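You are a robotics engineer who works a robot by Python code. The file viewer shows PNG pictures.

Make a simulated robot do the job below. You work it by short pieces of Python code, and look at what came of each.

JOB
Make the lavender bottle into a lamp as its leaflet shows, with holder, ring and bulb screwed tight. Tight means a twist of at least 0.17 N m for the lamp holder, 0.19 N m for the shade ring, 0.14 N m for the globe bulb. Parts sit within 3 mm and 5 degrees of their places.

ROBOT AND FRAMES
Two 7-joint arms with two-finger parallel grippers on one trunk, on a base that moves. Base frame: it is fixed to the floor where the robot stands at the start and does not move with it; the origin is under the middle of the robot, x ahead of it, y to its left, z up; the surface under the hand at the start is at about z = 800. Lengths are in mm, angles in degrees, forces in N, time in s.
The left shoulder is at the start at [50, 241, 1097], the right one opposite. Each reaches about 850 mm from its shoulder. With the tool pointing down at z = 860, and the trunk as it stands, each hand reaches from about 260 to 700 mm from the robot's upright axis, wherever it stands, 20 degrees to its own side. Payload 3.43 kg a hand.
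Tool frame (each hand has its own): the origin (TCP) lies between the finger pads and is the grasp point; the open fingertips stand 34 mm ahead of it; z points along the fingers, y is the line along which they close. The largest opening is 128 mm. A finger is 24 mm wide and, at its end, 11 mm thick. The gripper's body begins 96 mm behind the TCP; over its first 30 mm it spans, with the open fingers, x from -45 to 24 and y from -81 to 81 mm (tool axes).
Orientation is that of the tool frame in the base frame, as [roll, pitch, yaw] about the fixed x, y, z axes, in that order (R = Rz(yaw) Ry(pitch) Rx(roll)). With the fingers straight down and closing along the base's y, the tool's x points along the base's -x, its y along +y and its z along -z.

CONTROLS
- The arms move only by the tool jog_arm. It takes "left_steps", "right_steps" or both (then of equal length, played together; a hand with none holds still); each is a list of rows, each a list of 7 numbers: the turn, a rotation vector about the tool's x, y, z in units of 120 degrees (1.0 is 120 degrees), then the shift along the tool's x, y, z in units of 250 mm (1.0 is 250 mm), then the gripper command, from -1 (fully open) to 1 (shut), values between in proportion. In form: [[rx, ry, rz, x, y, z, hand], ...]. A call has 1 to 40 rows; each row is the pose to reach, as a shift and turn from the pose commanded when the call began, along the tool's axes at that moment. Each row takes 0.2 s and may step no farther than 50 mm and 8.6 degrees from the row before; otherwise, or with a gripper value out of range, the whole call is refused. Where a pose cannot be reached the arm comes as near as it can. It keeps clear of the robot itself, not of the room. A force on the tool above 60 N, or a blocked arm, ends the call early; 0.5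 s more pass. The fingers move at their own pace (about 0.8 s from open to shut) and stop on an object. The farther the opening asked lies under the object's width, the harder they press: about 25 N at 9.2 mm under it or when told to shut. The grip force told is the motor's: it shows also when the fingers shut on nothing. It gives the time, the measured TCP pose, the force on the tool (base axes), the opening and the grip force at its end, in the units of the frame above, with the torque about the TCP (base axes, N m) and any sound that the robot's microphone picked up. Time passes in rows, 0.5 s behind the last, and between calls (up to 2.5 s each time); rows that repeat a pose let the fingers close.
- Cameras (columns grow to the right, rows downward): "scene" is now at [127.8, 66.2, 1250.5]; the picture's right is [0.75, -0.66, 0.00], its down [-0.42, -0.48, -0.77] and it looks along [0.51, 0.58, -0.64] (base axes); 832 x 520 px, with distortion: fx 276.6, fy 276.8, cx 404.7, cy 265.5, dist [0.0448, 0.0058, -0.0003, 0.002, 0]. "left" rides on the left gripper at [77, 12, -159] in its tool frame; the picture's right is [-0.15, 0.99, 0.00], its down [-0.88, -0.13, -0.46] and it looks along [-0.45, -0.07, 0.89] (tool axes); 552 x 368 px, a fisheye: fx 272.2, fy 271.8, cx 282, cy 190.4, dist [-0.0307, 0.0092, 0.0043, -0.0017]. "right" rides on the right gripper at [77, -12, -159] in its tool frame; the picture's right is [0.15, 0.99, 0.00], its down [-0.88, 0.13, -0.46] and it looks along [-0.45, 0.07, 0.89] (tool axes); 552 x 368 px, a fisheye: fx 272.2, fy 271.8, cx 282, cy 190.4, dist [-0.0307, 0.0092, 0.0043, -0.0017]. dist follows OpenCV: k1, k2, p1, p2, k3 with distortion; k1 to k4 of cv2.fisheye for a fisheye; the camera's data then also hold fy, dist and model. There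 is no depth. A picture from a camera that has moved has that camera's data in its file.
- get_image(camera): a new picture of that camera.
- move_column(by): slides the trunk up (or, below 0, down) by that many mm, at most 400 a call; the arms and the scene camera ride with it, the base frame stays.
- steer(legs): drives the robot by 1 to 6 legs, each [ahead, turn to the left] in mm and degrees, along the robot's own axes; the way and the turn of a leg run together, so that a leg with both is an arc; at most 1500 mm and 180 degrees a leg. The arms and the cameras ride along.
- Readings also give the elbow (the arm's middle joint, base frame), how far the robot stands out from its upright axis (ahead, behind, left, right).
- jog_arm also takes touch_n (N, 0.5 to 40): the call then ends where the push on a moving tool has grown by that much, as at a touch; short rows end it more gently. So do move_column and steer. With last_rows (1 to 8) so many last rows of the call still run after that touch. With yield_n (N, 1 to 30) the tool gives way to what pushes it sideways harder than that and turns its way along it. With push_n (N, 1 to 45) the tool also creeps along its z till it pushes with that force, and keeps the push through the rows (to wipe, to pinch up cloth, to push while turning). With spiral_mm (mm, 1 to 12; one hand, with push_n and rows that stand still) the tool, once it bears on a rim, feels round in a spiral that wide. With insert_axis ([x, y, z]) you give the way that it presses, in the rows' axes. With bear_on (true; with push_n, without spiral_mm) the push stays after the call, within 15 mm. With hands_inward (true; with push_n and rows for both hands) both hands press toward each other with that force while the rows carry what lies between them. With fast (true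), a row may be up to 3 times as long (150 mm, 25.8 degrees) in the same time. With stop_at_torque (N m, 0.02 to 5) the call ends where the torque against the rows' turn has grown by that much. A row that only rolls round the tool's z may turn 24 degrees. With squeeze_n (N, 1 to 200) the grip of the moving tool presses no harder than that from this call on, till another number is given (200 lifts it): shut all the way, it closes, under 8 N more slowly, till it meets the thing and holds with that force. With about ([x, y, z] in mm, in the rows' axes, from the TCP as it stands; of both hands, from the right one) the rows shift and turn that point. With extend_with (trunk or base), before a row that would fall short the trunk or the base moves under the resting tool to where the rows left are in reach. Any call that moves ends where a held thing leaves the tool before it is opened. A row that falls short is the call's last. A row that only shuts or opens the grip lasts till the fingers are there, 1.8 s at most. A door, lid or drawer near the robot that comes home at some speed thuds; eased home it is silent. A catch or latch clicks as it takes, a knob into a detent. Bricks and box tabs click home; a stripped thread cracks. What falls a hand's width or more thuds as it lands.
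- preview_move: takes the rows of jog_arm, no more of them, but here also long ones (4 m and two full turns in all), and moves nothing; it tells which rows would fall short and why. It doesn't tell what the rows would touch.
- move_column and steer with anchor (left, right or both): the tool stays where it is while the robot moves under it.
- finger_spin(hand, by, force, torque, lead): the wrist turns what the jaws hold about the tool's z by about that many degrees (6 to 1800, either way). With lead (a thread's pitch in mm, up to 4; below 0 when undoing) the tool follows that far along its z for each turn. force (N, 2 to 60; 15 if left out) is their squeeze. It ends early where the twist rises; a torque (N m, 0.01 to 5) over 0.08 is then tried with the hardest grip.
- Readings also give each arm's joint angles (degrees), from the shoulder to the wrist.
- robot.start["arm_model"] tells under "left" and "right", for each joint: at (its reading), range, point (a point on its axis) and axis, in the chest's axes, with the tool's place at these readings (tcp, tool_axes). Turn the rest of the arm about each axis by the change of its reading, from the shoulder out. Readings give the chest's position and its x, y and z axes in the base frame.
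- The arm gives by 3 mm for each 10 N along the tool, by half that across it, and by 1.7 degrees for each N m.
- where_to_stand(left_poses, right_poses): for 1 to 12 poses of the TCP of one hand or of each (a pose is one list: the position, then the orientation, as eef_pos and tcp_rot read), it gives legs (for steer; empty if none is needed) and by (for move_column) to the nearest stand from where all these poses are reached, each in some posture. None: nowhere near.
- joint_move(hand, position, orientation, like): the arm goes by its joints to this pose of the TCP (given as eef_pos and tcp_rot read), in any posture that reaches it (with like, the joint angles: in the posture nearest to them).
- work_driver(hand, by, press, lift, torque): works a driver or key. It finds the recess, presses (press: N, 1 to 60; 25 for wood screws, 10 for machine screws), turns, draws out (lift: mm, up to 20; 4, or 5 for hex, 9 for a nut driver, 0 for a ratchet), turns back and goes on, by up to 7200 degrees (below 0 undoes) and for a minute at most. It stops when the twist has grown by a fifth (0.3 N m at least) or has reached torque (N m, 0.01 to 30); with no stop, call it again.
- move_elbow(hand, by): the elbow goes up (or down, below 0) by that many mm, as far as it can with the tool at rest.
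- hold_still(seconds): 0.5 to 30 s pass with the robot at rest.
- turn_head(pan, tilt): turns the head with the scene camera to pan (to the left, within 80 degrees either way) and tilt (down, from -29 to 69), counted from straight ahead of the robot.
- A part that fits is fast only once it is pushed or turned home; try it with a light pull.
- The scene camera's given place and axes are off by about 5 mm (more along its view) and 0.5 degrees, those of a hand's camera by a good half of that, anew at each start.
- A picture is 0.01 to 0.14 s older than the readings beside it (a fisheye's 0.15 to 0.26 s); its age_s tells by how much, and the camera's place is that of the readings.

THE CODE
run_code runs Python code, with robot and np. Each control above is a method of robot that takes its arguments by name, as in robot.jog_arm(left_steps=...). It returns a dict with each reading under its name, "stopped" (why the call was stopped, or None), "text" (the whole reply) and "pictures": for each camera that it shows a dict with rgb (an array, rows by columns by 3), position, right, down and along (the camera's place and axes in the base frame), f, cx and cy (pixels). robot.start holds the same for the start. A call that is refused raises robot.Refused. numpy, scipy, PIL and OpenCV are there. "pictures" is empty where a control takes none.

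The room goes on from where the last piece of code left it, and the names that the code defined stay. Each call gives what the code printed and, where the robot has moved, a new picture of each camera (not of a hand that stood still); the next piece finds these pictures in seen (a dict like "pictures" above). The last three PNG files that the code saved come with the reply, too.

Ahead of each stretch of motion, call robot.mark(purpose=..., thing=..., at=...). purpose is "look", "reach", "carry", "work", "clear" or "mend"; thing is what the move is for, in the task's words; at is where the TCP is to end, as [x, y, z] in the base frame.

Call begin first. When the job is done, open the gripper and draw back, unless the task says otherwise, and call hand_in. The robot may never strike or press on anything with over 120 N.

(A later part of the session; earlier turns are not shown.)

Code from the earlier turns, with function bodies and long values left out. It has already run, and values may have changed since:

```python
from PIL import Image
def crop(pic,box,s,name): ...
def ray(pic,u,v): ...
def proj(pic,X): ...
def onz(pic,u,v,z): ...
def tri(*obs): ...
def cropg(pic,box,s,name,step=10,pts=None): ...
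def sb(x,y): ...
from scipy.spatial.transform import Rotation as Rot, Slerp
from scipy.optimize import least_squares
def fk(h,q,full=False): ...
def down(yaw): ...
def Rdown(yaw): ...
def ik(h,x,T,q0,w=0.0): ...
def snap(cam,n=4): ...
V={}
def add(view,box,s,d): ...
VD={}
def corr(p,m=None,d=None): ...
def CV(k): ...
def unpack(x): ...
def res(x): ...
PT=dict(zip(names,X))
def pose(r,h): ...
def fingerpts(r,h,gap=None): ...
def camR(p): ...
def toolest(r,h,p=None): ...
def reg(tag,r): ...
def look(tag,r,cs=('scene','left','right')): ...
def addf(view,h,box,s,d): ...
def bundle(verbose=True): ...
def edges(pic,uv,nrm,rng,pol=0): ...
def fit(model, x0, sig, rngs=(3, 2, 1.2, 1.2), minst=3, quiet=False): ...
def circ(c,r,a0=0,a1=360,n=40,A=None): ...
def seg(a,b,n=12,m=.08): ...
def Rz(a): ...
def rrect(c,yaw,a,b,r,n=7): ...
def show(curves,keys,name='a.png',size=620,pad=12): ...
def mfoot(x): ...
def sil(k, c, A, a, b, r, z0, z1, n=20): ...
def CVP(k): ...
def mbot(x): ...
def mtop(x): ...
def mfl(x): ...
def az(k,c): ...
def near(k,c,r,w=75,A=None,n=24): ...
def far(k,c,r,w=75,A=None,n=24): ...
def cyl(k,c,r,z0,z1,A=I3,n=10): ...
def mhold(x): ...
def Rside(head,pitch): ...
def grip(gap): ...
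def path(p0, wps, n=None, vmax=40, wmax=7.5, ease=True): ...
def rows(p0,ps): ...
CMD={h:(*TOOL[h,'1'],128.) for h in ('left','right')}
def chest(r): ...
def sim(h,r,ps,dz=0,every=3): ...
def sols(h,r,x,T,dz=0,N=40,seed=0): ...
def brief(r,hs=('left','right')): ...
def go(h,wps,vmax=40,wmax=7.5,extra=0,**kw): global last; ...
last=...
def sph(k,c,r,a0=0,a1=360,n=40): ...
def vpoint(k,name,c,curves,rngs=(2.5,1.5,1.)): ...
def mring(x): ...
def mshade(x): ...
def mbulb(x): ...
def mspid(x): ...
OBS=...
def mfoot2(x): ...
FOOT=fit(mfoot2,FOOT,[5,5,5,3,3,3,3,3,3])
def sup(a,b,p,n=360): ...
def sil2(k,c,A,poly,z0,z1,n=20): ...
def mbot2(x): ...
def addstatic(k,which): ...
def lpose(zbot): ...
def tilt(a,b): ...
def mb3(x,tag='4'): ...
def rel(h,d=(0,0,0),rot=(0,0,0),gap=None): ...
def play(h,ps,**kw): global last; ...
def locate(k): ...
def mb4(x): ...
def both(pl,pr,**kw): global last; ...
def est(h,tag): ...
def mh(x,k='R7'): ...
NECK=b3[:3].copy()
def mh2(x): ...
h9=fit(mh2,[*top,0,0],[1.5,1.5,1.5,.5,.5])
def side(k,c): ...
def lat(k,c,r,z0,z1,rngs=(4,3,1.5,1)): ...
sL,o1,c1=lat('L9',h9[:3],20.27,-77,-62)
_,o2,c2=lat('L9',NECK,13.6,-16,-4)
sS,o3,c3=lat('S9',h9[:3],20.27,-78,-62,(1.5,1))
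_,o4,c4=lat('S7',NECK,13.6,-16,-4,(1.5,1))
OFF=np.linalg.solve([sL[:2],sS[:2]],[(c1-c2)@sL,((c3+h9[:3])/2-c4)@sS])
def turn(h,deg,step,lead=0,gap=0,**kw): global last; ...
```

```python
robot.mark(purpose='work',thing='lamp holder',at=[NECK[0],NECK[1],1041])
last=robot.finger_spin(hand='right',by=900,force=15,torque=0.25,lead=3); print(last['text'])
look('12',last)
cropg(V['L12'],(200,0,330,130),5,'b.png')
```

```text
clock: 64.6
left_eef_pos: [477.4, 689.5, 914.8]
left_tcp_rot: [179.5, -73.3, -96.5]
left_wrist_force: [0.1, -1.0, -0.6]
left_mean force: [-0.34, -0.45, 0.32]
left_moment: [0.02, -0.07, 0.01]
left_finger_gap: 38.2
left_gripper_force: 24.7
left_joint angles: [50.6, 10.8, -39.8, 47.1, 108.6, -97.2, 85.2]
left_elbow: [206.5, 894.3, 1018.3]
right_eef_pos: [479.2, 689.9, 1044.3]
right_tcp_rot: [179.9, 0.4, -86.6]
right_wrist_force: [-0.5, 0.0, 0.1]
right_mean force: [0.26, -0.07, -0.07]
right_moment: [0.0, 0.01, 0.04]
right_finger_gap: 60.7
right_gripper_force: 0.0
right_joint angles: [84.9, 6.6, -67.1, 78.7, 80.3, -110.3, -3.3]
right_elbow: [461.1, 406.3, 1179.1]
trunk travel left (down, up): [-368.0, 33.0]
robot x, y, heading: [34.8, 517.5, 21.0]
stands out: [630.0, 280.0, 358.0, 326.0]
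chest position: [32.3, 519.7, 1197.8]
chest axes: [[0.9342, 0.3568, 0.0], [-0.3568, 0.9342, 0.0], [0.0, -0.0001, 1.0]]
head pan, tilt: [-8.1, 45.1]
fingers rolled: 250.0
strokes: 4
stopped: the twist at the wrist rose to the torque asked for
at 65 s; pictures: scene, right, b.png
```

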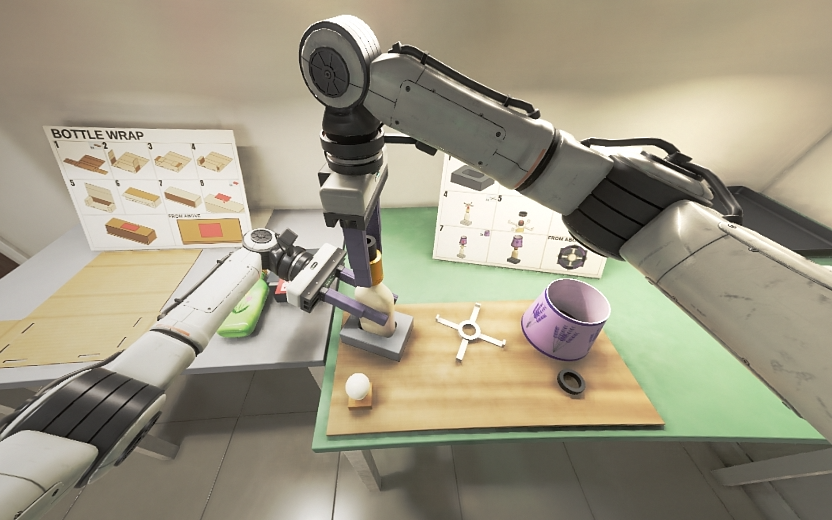

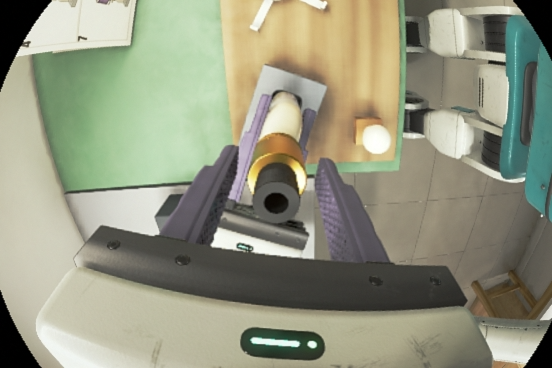

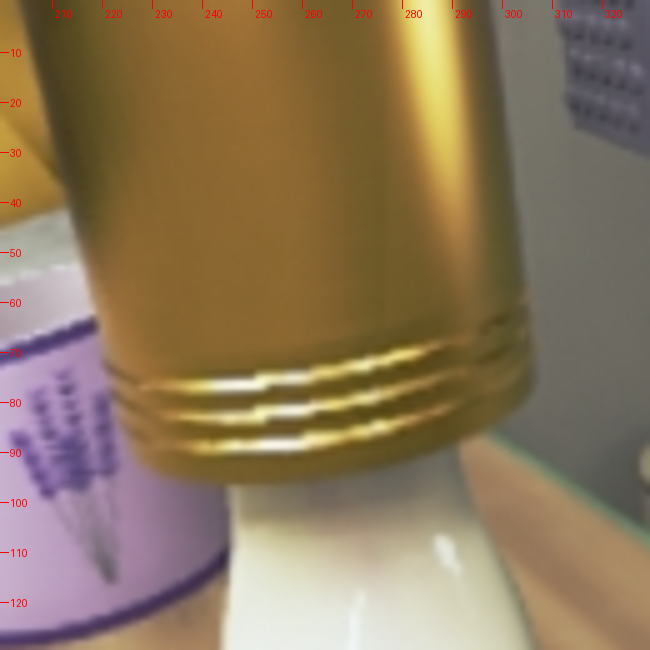

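```python
addstatic('S12',['spider','ring','bulb']); addstatic('R12',['bulb']); addstatic('L12',['bulb']); addstatic('R11',['bulb']); addstatic('R10',['spider','ring'])
x,T=est('right','12'); top=np.array([478.5,690,1066.2])
for k in ('R12',): print(vpoint(k,'h12',top,[circ(top,7.0),circ(top,13.72)]))
OBS[:]=[o for o in OBS if o[1]!='h12']
bundle(False); print({k:PT[k] for k in ['pocket','ring','spider','bulb','bNL','bNR']})
cropg(V['L2'],(190,110,275,175),12,'a.png')
cropg(V['L9'],(185,138,255,182),14,'b.png')
def mspid2(x,ks=('S1','S12','R1','R9','R10')):
    c=x[:3]; out=[]
    for k in ks:
        out+=[(k,circ(c,x[4]))]
        for i in range(4):
            A=Rz(x[3]+90*i); out+=[(k,circ(c,x[5],22,68,8,A))]
            for s in (1,-1): out+=[(k,seg(c+A@[27,s*x[6],-x[7]],c+A@[60,s*x[6],-x[7]]))]
    return out
SP2=fit(mspid2,[*PT['spider'],82,14,21,5,4],[2,2,2,6,1,2,2,4],quiet=True); print(SP2)
show(mspid2(SP2),['S1','R1','R10'],'c.png')
```

```text
S12 spider [-0.  -0.1]; S12 ring [0. 0.]; S12 bulb [ 0.  -0.1]; 
R12 bulb [0.6 0.7]; 
L12 bulb [ 0.1 -0. ]; 
R11 bulb [ 1.  -3.3]; 
R10 spider [-0.5  1.6]; R10 ring [-0.7  1.4]; 
[0.6 1.7]
{'scene': array([ 1.52,  2.29,  8.59, -0.38, -0.09,  0.23]), 'left': array([-2.18,  1.01,  0.83, -0.45,  0.07, -0.01]), 'right': array([ 3.44,  0.19, -0.99, -0.34,  0.16, -0.2 ])} [-0.49  0.25 -0.03  0.16 -1.05] 
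 {'scene': array([0.59, 0.76, 0.54, 0.08, 0.06, 0.05]), 'left': array([0.33, 0.4 , 0.42, 0.08, 0.07, 0.06]), 'right': array([0.32, 0.44, 0.51, 0.09, 0.06, 0.05])} rms 0.2395249112176602 fing [ 2.19  0.67  0.28 -0.1  -0.82 -2.89 -1.79 -0.46 -0.28 -1.22  0.17 -1.   -0.57  0.73 -0.46  0.1  -0.52 -0.78  0.44  0.12 -0.55 -1.03 -0.5   1.01
 -0.71  1.59 -0.74  0.04]
{'pocket': array([477.79, 690.95, 841.63]), 'ring': array([459.28, 317.43, 820.49]), 'spider': array([523.56, 503.35, 818.37]), 'bulb': array([345.78, 683.56, 862.05]), 'bNL': array([279.1 , 721.48, 806.4 ]), 'bNR': array([426.92, 182.75, 806.07])}
[523.7  503.51 818.29  77.43  14.06  23.55   6.24   5.99]
at 65 s; pictures: a.png, b.png, c.png
```

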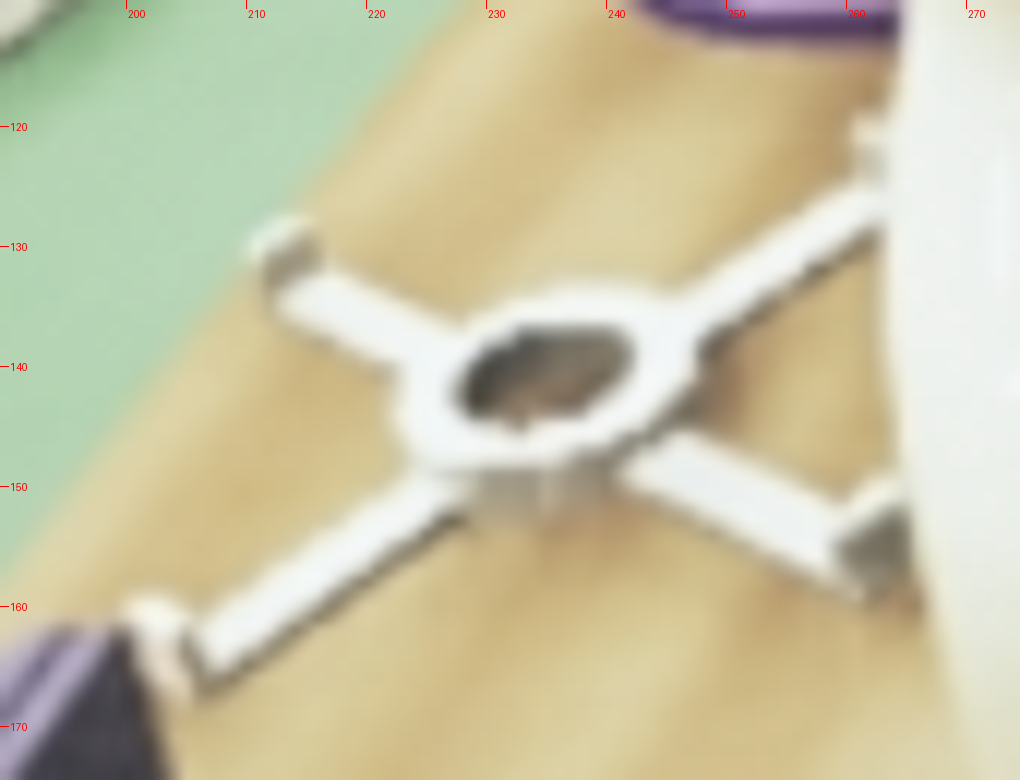

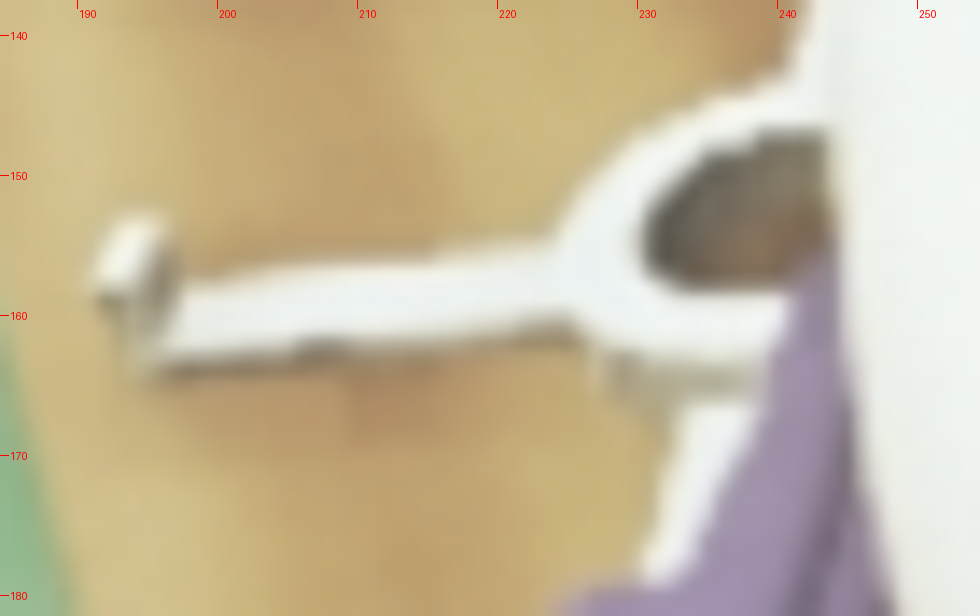

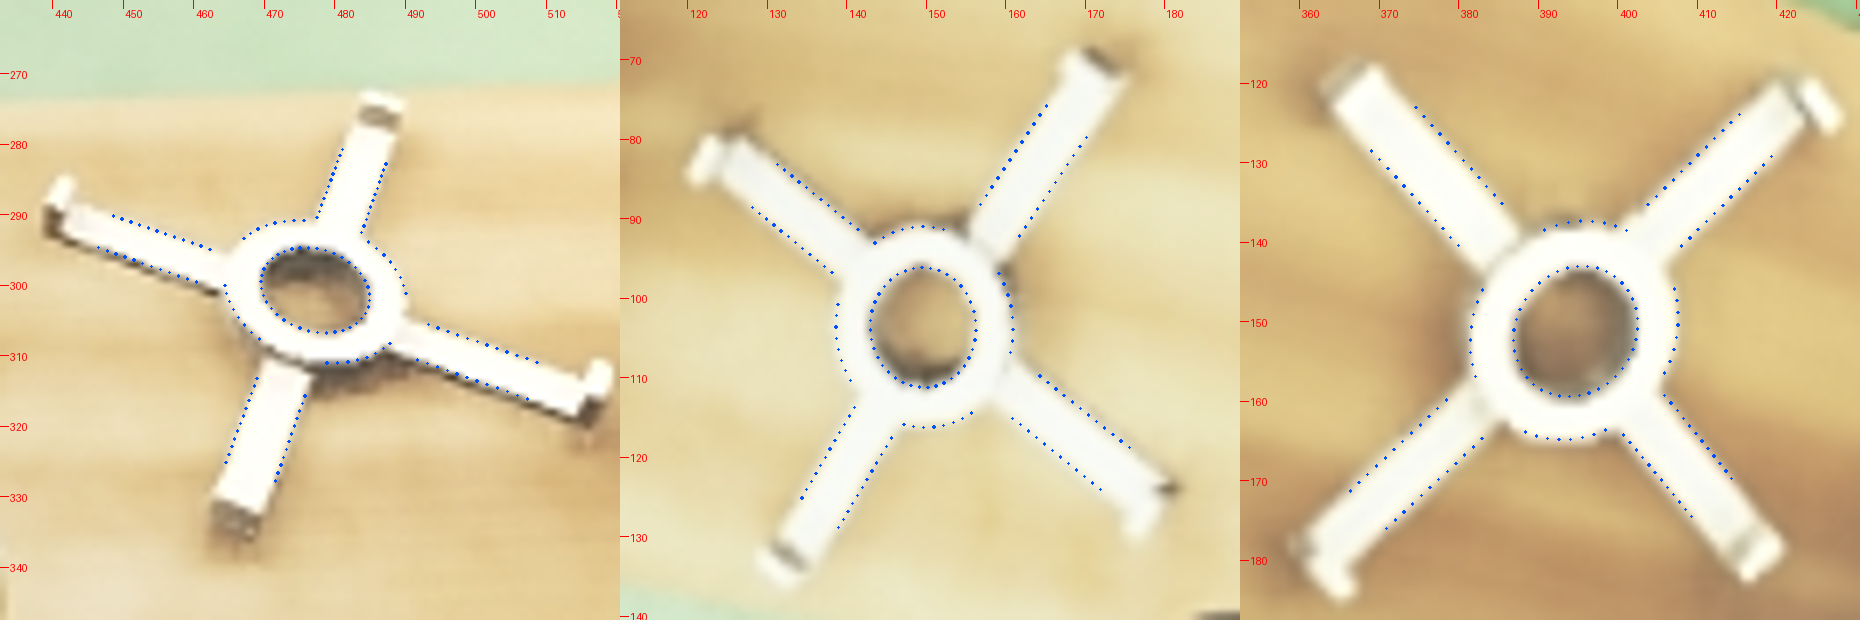

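```python
x,T=est('right','12'); print(x,Rot.from_matrix(T).as_euler('xyz',degrees=True))
CMD['right']=(x,T,61)
YS=SP2[3]-45; GS=np.array([SP2[0],SP2[1],843.])
robot.mark(purpose='reach',thing='shade spider',at=list(GS))
go('right',[(x+T[:,0]*55+[0,0,8],T,62),(GS+[-3,12,130],Rdown(YS+6),62),(GS+[0,0,24],Rdown(YS),62)],vmax=35)
print(GS+[0,0,24],YS-180)
look('13',last)
addstatic('R13',['spider','ring']); addstatic('S13',['ring','bulb']); addstatic('L13',['bulb'])
bundle(False)
def msp(x,k): return [c for c in mspid2(np.r_[x[:4],SP2[4:]],(k,))]
s13=fit(lambda x:msp(x,'R13'),[*PT['spider'],SP2[3]],[2,2,.3,2],quiet=True)
x,T=est('right','13'); print(s13,'in tool',T.T@(s13[:3]-x),x,np.degrees(Rot.from_matrix(T@Rdown(YS).T).as_rotvec()))
show(msp(s13,'R13'),['R13'],size=800)
```

```text
[ 478.39  690.06 1043.14] [179.92   0.36 -86.5 ]
t 67.8 stopped: None chest z 1198.0
   right [521.8, 503.6, 868.5] [180.0, 0.1, -147.4] F [-0.2, -0.4, -0.9] M [-0.05, 0.01, -0.01] gap 60.7 0.1 q [73.6, 42.9, -85.5, 101.8, 77.0, -85.8, 47.2]
   right joints allow a turn about the tool's z of : [140.0, -220.0]
[523.7  503.51 867.  ] -147.57283723895483
R13 spider [ 1.3 -0.8]; R13 ring [0. 0.]; 
S13 ring [-0.   0.1]; S13 bulb [ 0. -0.]; 
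L13 bulb [-0.2  0. ]; 
{'scene': array([ 1.53,  2.16,  8.59, -0.4 , -0.1 ,  0.22]), 'left': array([-2.17,  1.05,  0.78, -0.45,  0.07, -0.01]), 'right': array([ 3.4 ,  0.25, -1.  , -0.33,  0.16, -0.19])} [-0.54  0.33 -0.04  0.16 -1.09] 
 {'scene': array([0.59, 0.75, 0.54, 0.08, 0.06, 0.05]), 'left': array([0.33, 0.4 , 0.42, 0.08, 0.07, 0.06]), 'right': array([0.31, 0.43, 0.47, 0.08, 0.06, 0.05])} rms 0.23984439579938288 fing [ 2.27  0.6   0.36 -0.15 -0.69 -3.01 -1.66 -0.55 -0.32 -1.22  0.13 -0.98 -0.63  0.73 -0.52  0.11 -0.51 -0.81  0.45  0.07 -0.53 -1.06 -0.51  0.99
 -0.72  1.57 -0.78  0.03]
[523.69 504.27 815.8   77.39] in tool [-1.58 -0.37 52.6 ] [522.12 503.65 868.4 ] [ 0.09 -0.03  0.19]
at 68 s; pictures: scene, right, a.png
```

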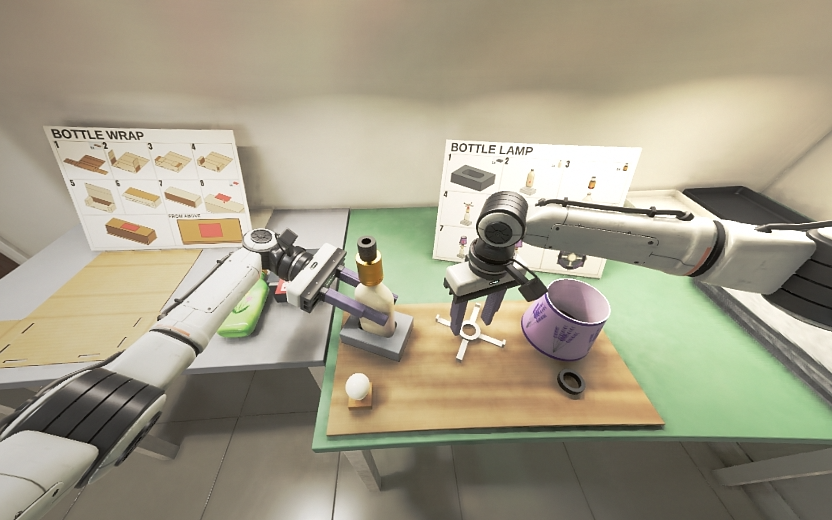

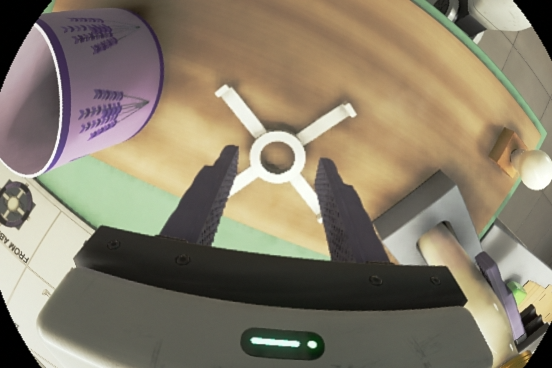

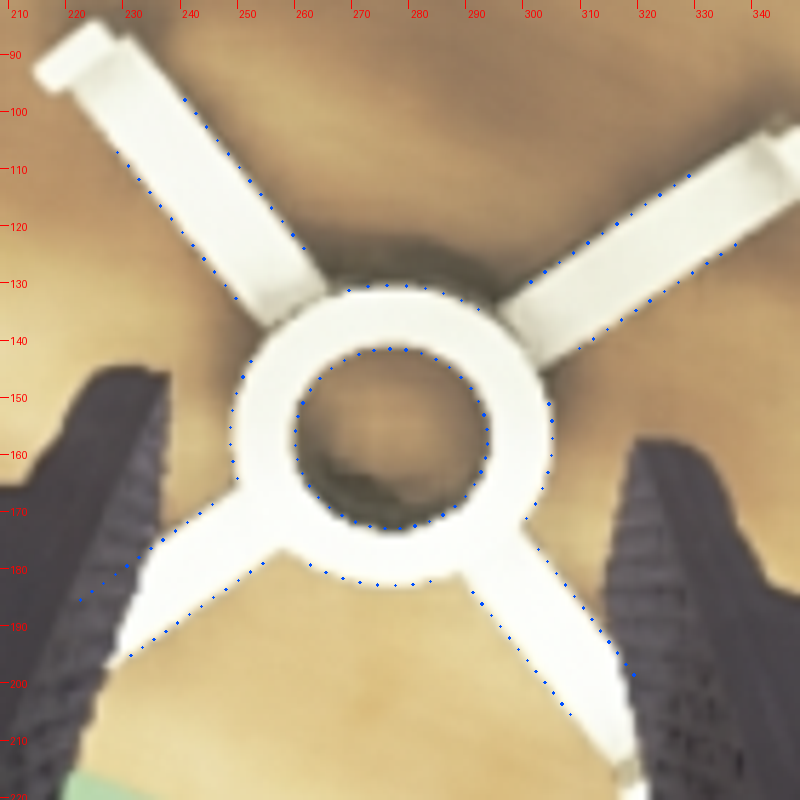

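```python
HT=np.array([478.5,690,1066.2])
for k in ('R12','S13'): print(vpoint(k,'ht',HT,[circ(HT,7.0),circ(HT,13.72)]))
bundle(False); HT=PT['ht']; print('holder top',HT, 'L side',lat('L13',HT,20.27,-76,-50)[1])
x,T=est('right','13'); d=PT['spider']-x; d[2]=843-x[2]; print(d)
robot.mark(purpose='reach',thing='shade spider',at=list(x+d))
play('right',[rel('right',d*[1,1,f],gap=58) for f in (.45,.85,1)]+[rel('right',d,gap=0)],squeeze_n=20)
look('14',last,('right',))
x,T=est('right','14')
s14=fit(lambda x:[('R14',circ(x[:3],x[3]))],[*PT['spider'],14.2],[2,2,.01,.5])
SIN=T.T@(s14[:3]-x); print('in tool',SIN,x)
```

```text
[0.  1.7]
[-0.6 -0.5]
{'scene': array([ 1.55,  2.17,  8.6 , -0.4 , -0.1 ,  0.22]), 'left': array([-2.17,  1.05,  0.79, -0.45,  0.07, -0.01]), 'right': array([ 3.4 ,  0.26, -0.99, -0.33,  0.16, -0.19])} [-0.54  0.33 -0.04  0.16 -1.09] 
 {'scene': array([0.59, 0.75, 0.54, 0.08, 0.06, 0.05]), 'left': array([0.33, 0.4 , 0.42, 0.08, 0.07, 0.06]), 'right': array([0.31, 0.42, 0.47, 0.08, 0.05, 0.05])} rms 0.2385129589969481 fing [ 2.28  0.58  0.37 -0.16 -0.69 -3.03 -1.65 -0.57 -0.32 -1.22  0.13 -0.98 -0.63  0.72 -0.51  0.11 -0.52 -0.82  0.44  0.07 -0.54 -1.06 -0.52  0.99
 -0.73  1.56 -0.79  0.03]
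holder top [ 478.35  690.66 1067.11] L side [-0.57 20.41]
[  1.06  -0.17 -25.39]
t 69.8 stopped: None chest z 1197.9
   right [525.1, 503.7, 844.6] [179.9, 0.1, -147.4] F [-0.6, 0.5, -0.2] M [0.0, 0.0, 0.02] gap 44.7 19.7 q [71.0, 42.2, -86.5, 99.6, 74.7, -83.1, 46.1]
   right joints allow a turn about the tool's z of : [130.0, -220.0]
fit [523.92 503.23 818.62  14.57] sd [0.07 0.07 0.01 0.05]
   res [('R14', 0.21)]
in tool [ 1.05 -0.05 24.58] [524.78 503.78 843.2 ]
at 70 s; pictures: scene, right
```

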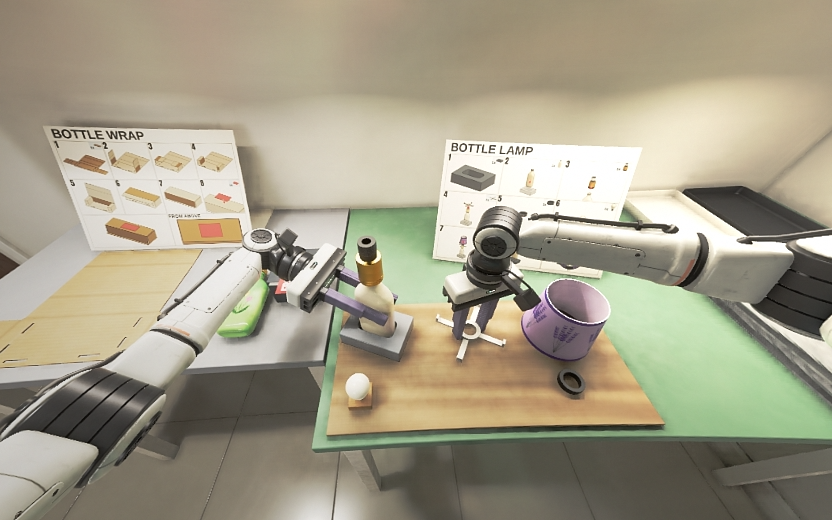

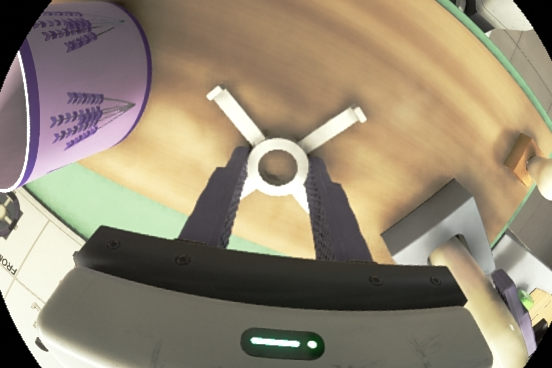

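```python
dy=FOOT[3]-SP2[3]; TS=Rz(dy)@T
tgt=HT+[0,0,12+7]-TS@SIN; print(tgt)
def absrel(h,xnow,p,rot=(0,0,0),gap=None): return rel(h,np.array(p,float)-xnow,rot,gap)
robot.mark(purpose='carry',thing='shade spider',at=list(tgt-[0,0,36]))
go('right',[absrel('right',x,[521,518,1020],(0,0,dy/2)),absrel('right',x,[505,580,1120],(0,0,dy)),absrel('right',x,tgt+[3,-12,10],(0,0,dy)),absrel('right',x,tgt,(0,0,dy))],vmax=35)
look('15',last)
addstatic('S15',['ring','bulb']); addstatic('L15',['bulb']); addstatic('R15',['ring','bulb'])
for k in ('S15','R15','L15'): locate(k)
x,T=est('right','15'); sc=x+T@SIN; print(sc,T[:,2])
cs=[]
for k in ('S15','R15'): cs+=[(k,circ(sc,14.5)),(k,circ(sc,23)),(k,circ(HT,7)),near(k,HT-[0,0,29.4],13.72),near(k,HT-[0,0,79.5],20.3)]
show(cs,['S15','R15'],size=800,pad=20)
```

```text
[ 479.15  691.29 1110.69]
t 72.8 stopped: None chest z 1197.4
   right [477.9, 691.0, 1109.0] [179.8, 0.2, -141.9] F [-0.2, 0.0, -0.7] M [-0.03, 0.0, 0.02] gap 44.7 18.8 q [105.3, 8.1, -84.5, 73.8, 102.7, -101.1, 50.6]
   right joints allow a turn about the tool's z of : [150.0, -220.0]
S15 ring [0.1 0.1]; S15 bulb [ 0.1 -0. ]; 
L15 bulb [-0.3 -0.1]; 
R15 ring [0. 0.]; R15 bulb [2.  2.1]; 
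S15 [-0.01  0.04  0.    0.    0.    0.01]
R15 [ 0.03 -1.24 -0.75 -0.06 -0.    0.02]
L15 [-0.11  0.1   0.01  0.    0.01 -0.01]
[ 476.49  689.58 1083.32] [-0.  0. -1.]
at 73 s; pictures: scene, right, a.png
```

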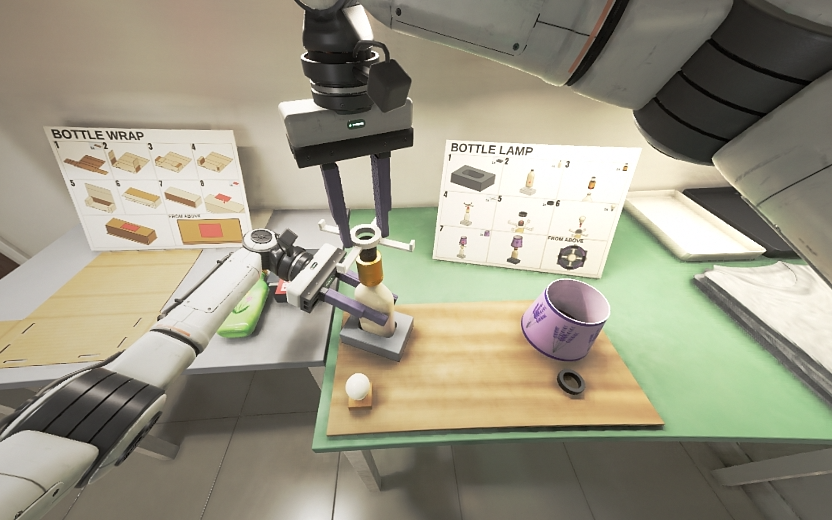

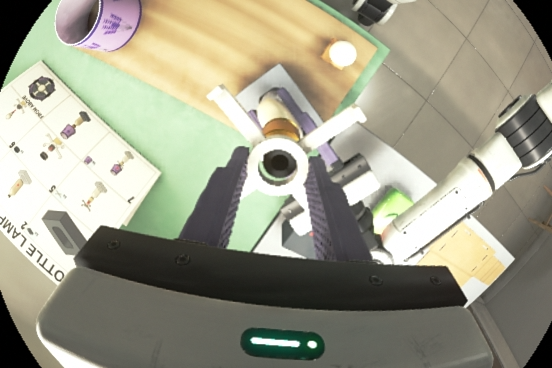

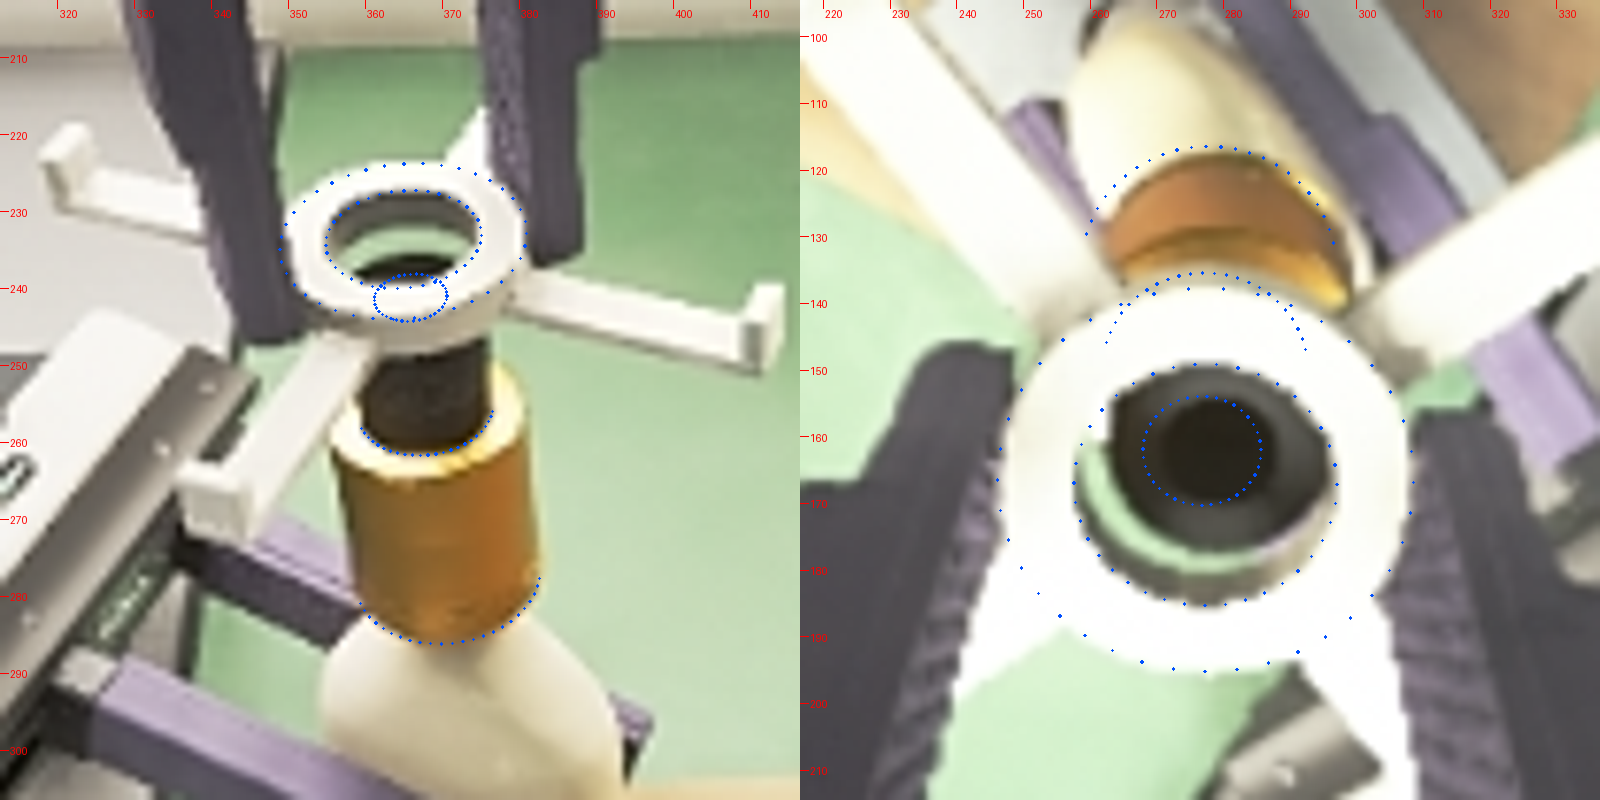

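```python
OBS[:]=[o for o in OBS if o[:2] not in (('R15','ring'),('R13','ring'))]
print(vpoint('R15','ht',HT,[circ(HT,7.0),far('R15',HT,13.72,90)[1]],rngs=(3,2,1)), vpoint('S15','ht',HT,[far('S15',HT,13.72,45)[1],near('S15',HT-[0,0,29.4],13.72)[1],near('S15',HT-[0,0,79.5],20.3)[1]]))
print(vpoint('S15','tmp',sc,[circ(sc,14.4),far('S15',sc,23.2,80)[1]])); uS=np.array(OBS.pop()[2:])
s15=fit(lambda x:[('R15',circ(x[:3],x[3]))],[*sc,14.5],[2,2,.01,.5]); x,T=est('right','15'); print(T.T@(s15[:3]-x),SIN)
def locate2(tag,pin,uS):
    k='R'+tag; ob=[o for o in OBS if o[0]==k]; locate('S'+tag); pS=CV('S'+tag)
    def f(d):
        VD[k]=d; p=CV(k); x,T=est('right',tag)
        return np.r_[np.concatenate([(proj(p,PT[o[1]])[0]-o[2:])/(.2 if o[1]=='ht' else .5) for o in ob]),(proj(pS,x+T@pin)[0]-uS)/.2,d/np.array([.6,.6,.7,.07,.07,.07])]
    s=least_squares(f,np.zeros(6),loss='soft_l1',f_scale=2); VD[k]=s.x; print(k,s.x,s.fun)
locate2('15',SIN,uS)
x,T=est('right','15'); sc=x+T@SIN; print(sc,HT,HT-sc,np.degrees(Rot.from_matrix(T@TS.T).as_rotvec()))
```

```text
[ 2.6 -0.1] [0. 0.]
[-0.4 -0.4]
fit [ 476.57  689.53 1083.32   14.43] sd [0.07 0.09 0.01 0.06]
   res [('R15', 0.3)]
[ 1.02 -0.14 24.58] [ 1.05 -0.05 24.58]
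S15 [-0.01  0.04  0.01  0.    0.    0.01]
R15 [ 1.18 -2.13 -0.52 -0.12 -0.02 -0.01] [ 0.01 -2.27 -2.69 -0.12  6.89 -0.59  1.97 -3.55 -0.74 -1.68 -0.27 -0.15]
[ 477.72  688.48 1083.51] [ 478.35  690.66 1067.11] [  0.62   2.18 -16.4 ] [ 0.04  0.02 -0.28]
at 73 s; pictures: none, as the robot has not moved
```

```python
g=robot.get_image(camera='right'); print({k:v for k,v in g.items() if k!='pictures'}, g['pictures']['right']['age_s'],g['pictures']['right']['position'],V['R15']['raw']['position'])
look('16',last)
for k in 'SRL': print(np.abs(V[k+'16']['rgb'].astype(float)-V[k+'15']['rgb']).mean())
addstatic('S16',['ring','bulb']); addstatic('R16',['bulb'])
print(vpoint('R16','ht',HT,[circ(HT,7.0),far('R16',HT,13.72,90)[1]],rngs=(3,2,1)),OBS[-1],[o for o in OBS if o[:2]==('R15','ht')])
```

```text
{'stopped': None, 'text': 'taken', 'taken': ''} 0.211 [ 423.4  634.7 1267.2] [ 423.4  634.7 1267.2]
0.4209242480276134
1.5542592155009451
8.847230426906112
S16 ring [0.1 0.1]; S16 bulb [ 0.1 -0. ]; 
R16 bulb [2.  2.1]; 
[0.7 1.2] ('R16', 'ht', np.float64(276.19184766998916), np.float64(161.89129741894965)) [('R15', 'ht', np.float64(279.4393971804338), np.float64(162.10865371618323))]
at 73 s; pictures: none, as the robot has not moved
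```

```python
ims=[]
for k in ('R15','R16'):
    a=V[k]['rgb'][135:195,247:307].astype(float); a=np.clip((a/255)**.55*255,0,255).astype(np.uint8)
    cropg({'rgb':np.pad(a,((135,0),(247,0),(0,0)))},(247,135,307,195),13,'/tmp/_t.bmp',step=5); ims.append(np.array(Image.open('/tmp/_t.bmp')))
Image.fromarray(np.hstack(ims)).save('a.png')
cropg(V['S16'],(340,215,395,295),14,'b.png',step=5)
print([o for o in OBS if o[0] in ('R15','R16')])
```

```text
[('R15', 'bulb', np.float64(342.45775728756905), np.float64(53.16846834406033)), ('R15', 'ht', np.float64(279.4393971804338), np.float64(162.10865371618323)), ('R16', 'bulb', np.float64(342.4290793584787), np.float64(53.150975005553086)), ('R16', 'ht', np.float64(276.19184766998916), np.float64(161.89129741894965))]
at 73 s; pictures: a.png, b.png
```

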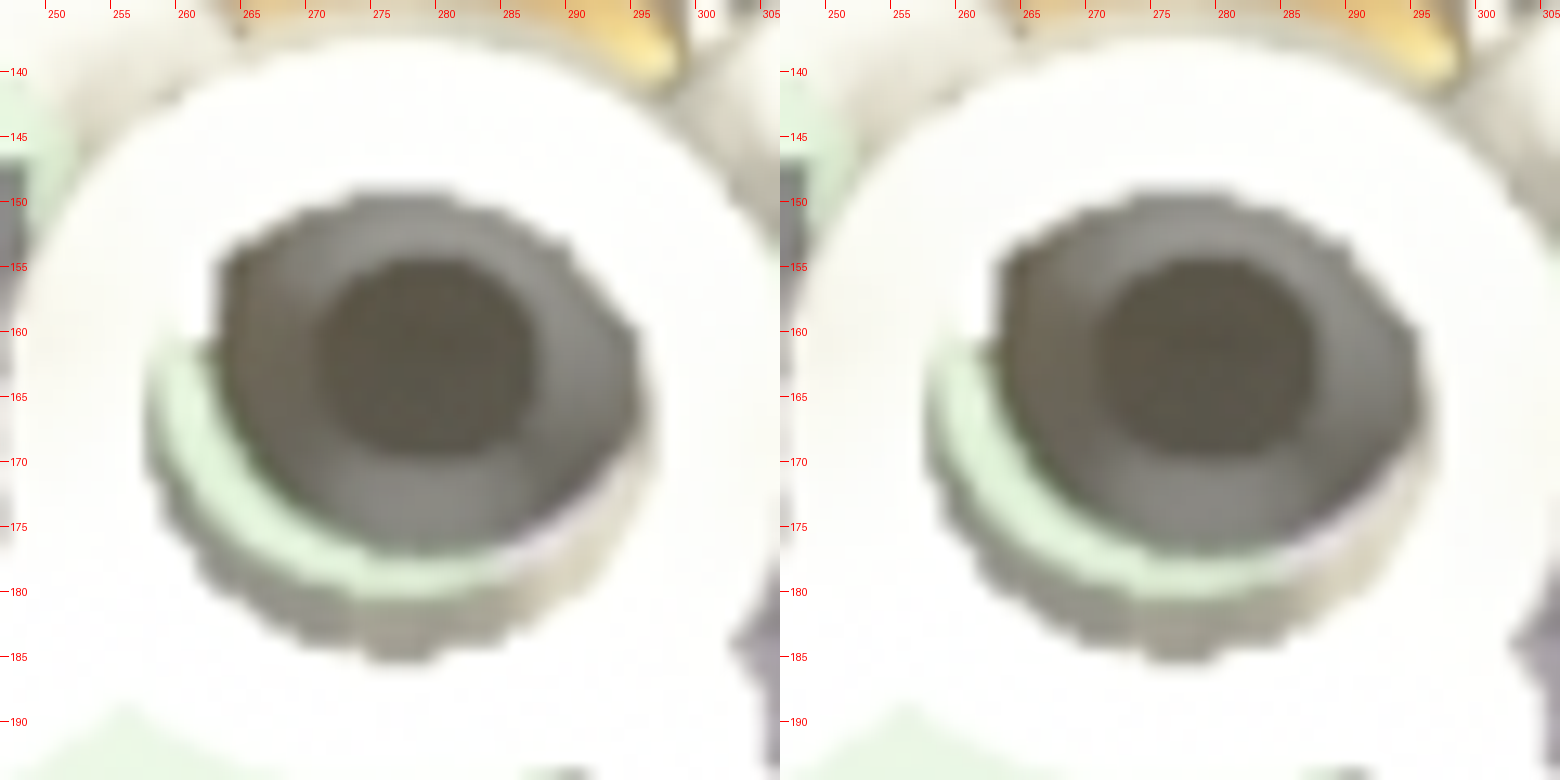

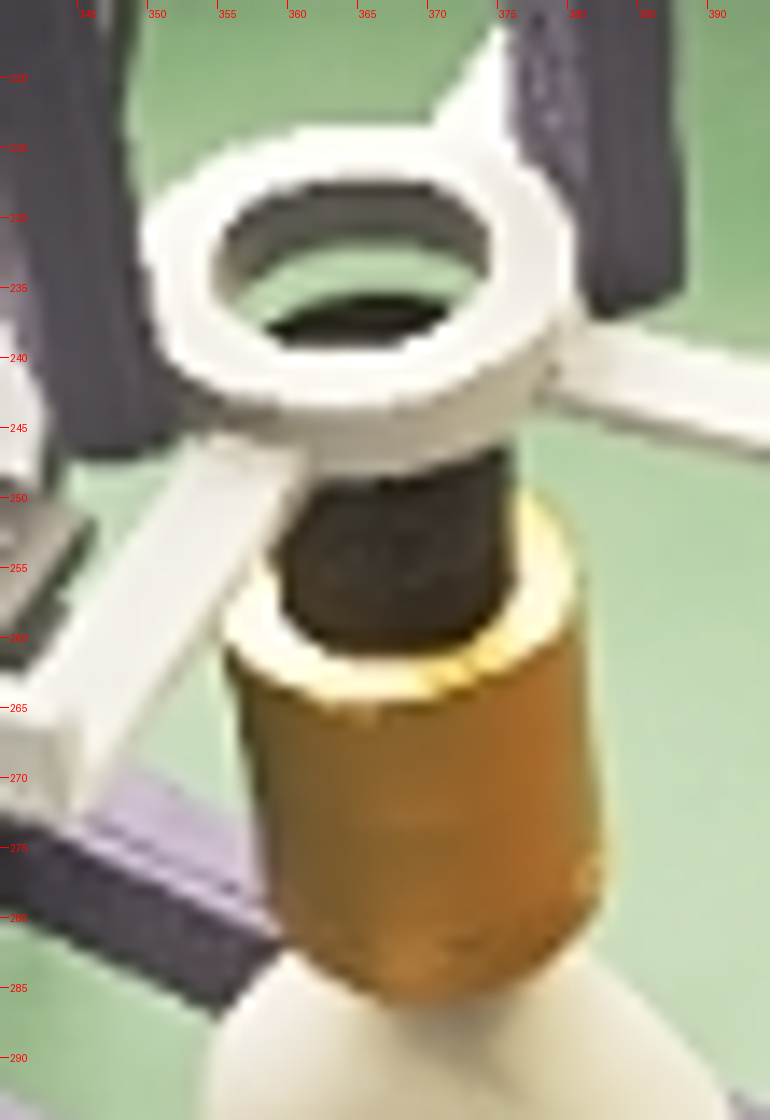

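```python
OBS[:]=[o for o in OBS if o[0] not in ('R15','R16')]
last=robot.hold_still(seconds=0.5); brief(last)
look('17',last)
addstatic('S17',['ring','bulb']); addstatic('R17',['bulb'])
print(vpoint('R17','ht',HT,[circ(HT,7.0),far('R17',HT,13.72,70)[1]],rngs=(3,2,1)),[o for o in OBS if o[0]=='R17'])
x,T=est('right','17'); sc=x+T@SIN
print(vpoint('S17','tmp',sc,[circ(sc,14.4),far('S17',sc,23.2,80)[1]])); uS=np.array(OBS.pop()[2:])
locate2('17',SIN,uS)
x,T=est('right','17'); sc=x+T@SIN; print(sc,HT,HT-sc,np.degrees(Rot.from_matrix(T@TS.T).as_rotvec()))
cs=[]
for k in ('S17','R17'): cs+=[(k,circ(sc,14.5)),(k,circ(sc,23)),(k,circ(HT,7)),far(k,HT,13.72),near(k,HT-[0,0,79.5],20.3)]
show(cs,['S17','R17'],size=700,pad=10)
```

```text
t 73.3 stopped: None chest z 1197.4
   left [477.5, 689.9, 914.8] [179.6, -73.1, -96.4] F [0.0, 0.3, 0.2] M [0.03, -0.04, -0.04] gap 38.2 24.6 q [50.5, 10.8, -39.7, 47.0, 108.4, -97.3, 85.1]
   right [478.0, 690.7, 1109.2] [179.7, 0.2, -141.9] F [0.0, 0.2, -0.2] M [0.04, -0.01, -0.05] gap 44.7 18.6 q [105.3, 8.2, -84.5, 73.9, 102.8, -101.1, 50.6]
   left_mean force : [-0.35, -0.11, 0.43]
   right_mean force : [0.3, 0.22, -0.04]
S17 ring [-0.   0.1]; S17 bulb [ 0. -0.]; 
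R17 bulb [0.8 0.5]; 
[0.9 1.1] [('R17', 'bulb', np.float64(341.1472161929705), np.float64(51.67870587524539)), ('R17', 'ht', np.float64(276.7276686653106), np.float64(161.76783305645904))]
[0.6 0.2]
S17 [-0.    0.    0.01 -0.   -0.    0.  ]
R17 [-0.05 -0.84 -0.19 -0.05 -0.01 -0.  ] [-0.54  0.07 -0.24 -0.47  0.41  0.24 -0.08 -1.39 -0.27 -0.65 -0.1  -0.06]
[ 476.55  689.75 1084.07] [ 478.35  690.66 1067.11] [  1.8    0.91 -16.96] [ 0.19  0.08 -0.26]
at 73 s; pictures: scene, a.png
```

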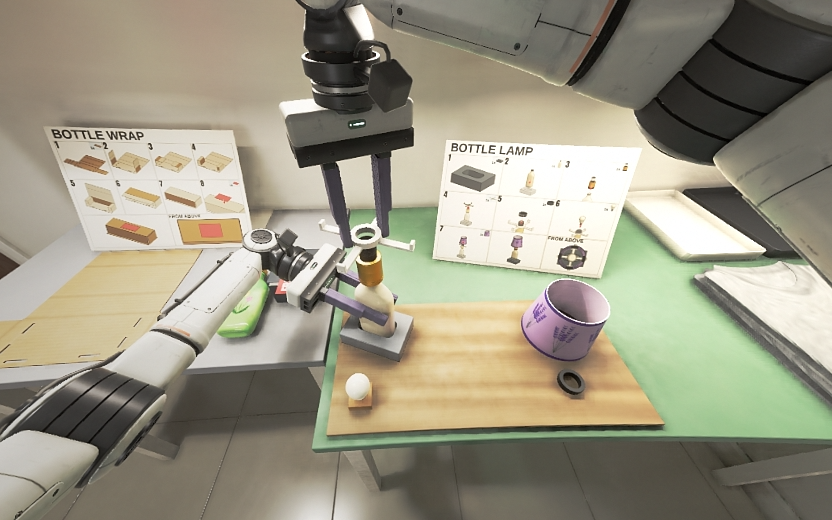

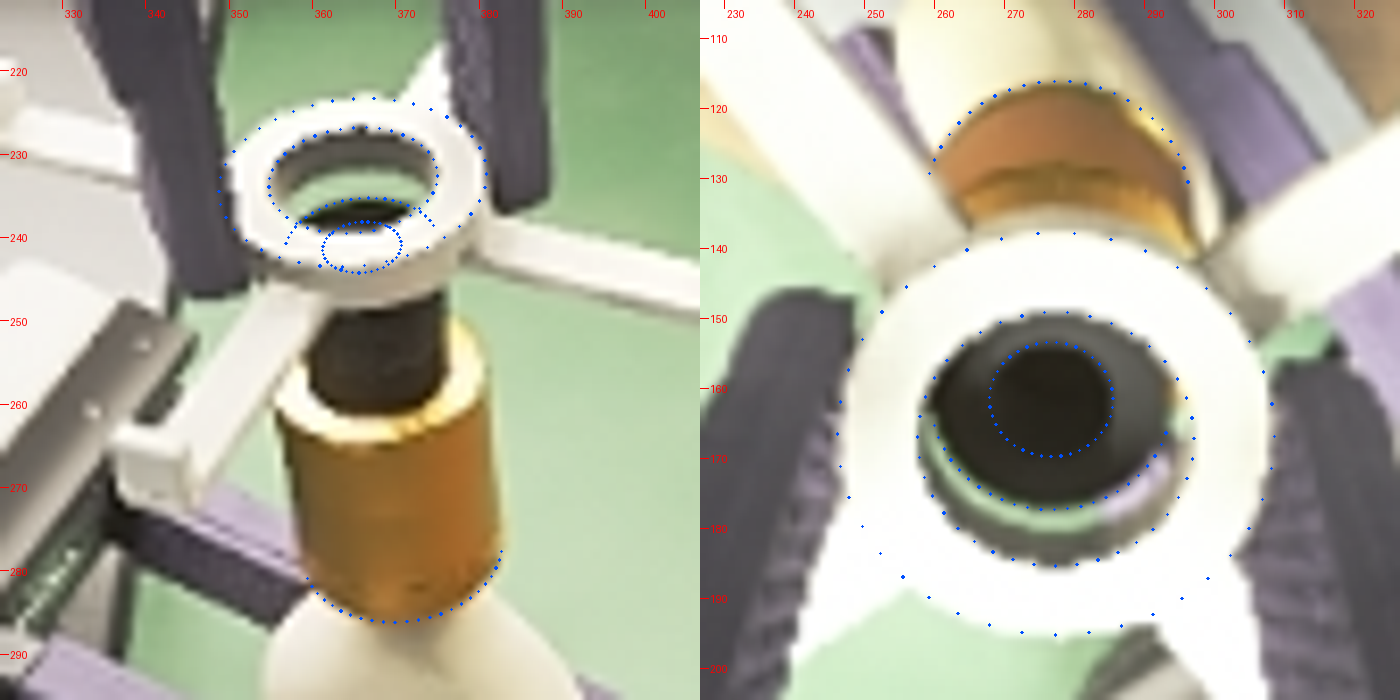

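```python
D=HT-sc
robot.mark(purpose='carry',thing='shade spider',at=list(x+[D[0],D[1],-34.5]))
play('right',[rel('right',(D[0]*.9,D[1]*.9,dz),(0,0,.25)) for dz in (-1.5,-3,-5,-7,-10,-14,-19,-24,-28,-31,-33,-34.5,-36,-37)],touch_n=4)
look('18',last)
```

```text
t 76.4 stopped: None chest z 1197.5
   right [480.3, 690.5, 1071.2] [-179.9, 0.0, -141.4] F [-0.1, 0.1, 1.3] M [-0.01, 0.02, 0.0] gap 44.7 18.6 q [102.5, 8.8, -87.2, 76.0, 100.9, -97.5, 50.7]
   right joints allow a turn about the tool's z of : [120.0, -220.0]
at 76 s; pictures: scene, right
```

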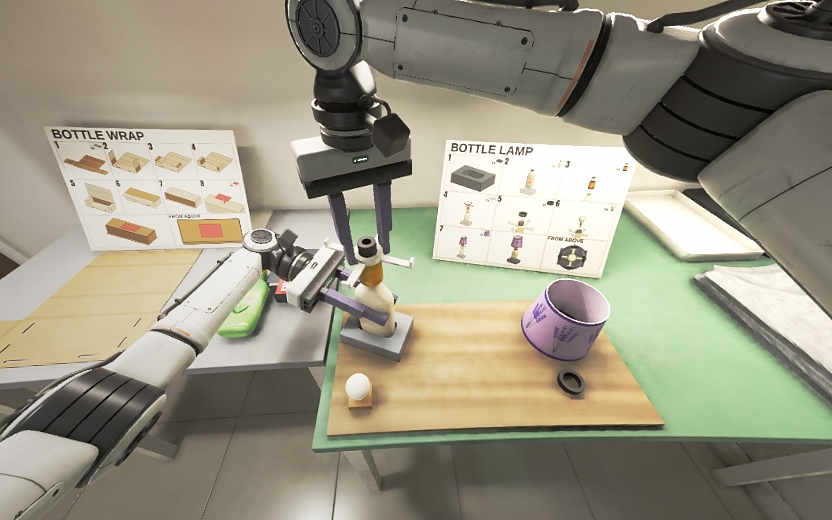

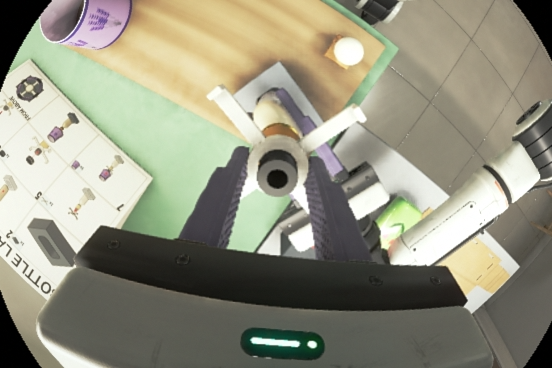

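```python
addstatic('S18',['ring','bulb']); addstatic('R18',['bulb'])
for k in ('S18','R18'): print(vpoint(k,'ht',HT,[circ(HT,7.0),circ(HT,13.72)],rngs=(3,2,1))); locate(k)
x,T=est('right','18'); sc=x+T@SIN; print(sc)
def marms(x,ks):
    c=x[:3]; out=[]
    for k,arms in ks:
        for i in arms:
            A=Rz(x[3]+90*i)
            for s in (1,-1): out+=[(k,seg(c+A@[32,s*6.1,-5],c+A@[60,s*6.1,-5]))]
    return out
s18=fit(lambda x:marms(x,[('R18',(1,2))]),[*sc,83.1],[.2,.2,.5,3])
cropg(V['S18'],(315,215,425,305),9,'a.png')
cropg(V['L18'],(150,0,400,130),4,'b.png')
```

```text
S18 ring [0.  0.1]; S18 bulb [ 0.  -0.1]; 
R18 bulb [-0.3  0.2]; 
[-0. -0.]
S18 [-0.   -0.01 -0.04 -0.    0.    0.  ]
[-0.4 -0.6]
R18 [-0.05  0.24  0.4  -0.    0.01  0.01]
[ 478.6   690.84 1047.2 ]
fit [ 477.98  690.81 1047.22   84.23] sd [0.27 0.19 0.46 0.24]
   res [('R18', 0.45), ('R18', 0.38), ('R18', 0.18), ('R18', 0.45)]
at 76 s; pictures: a.png, b.png
```

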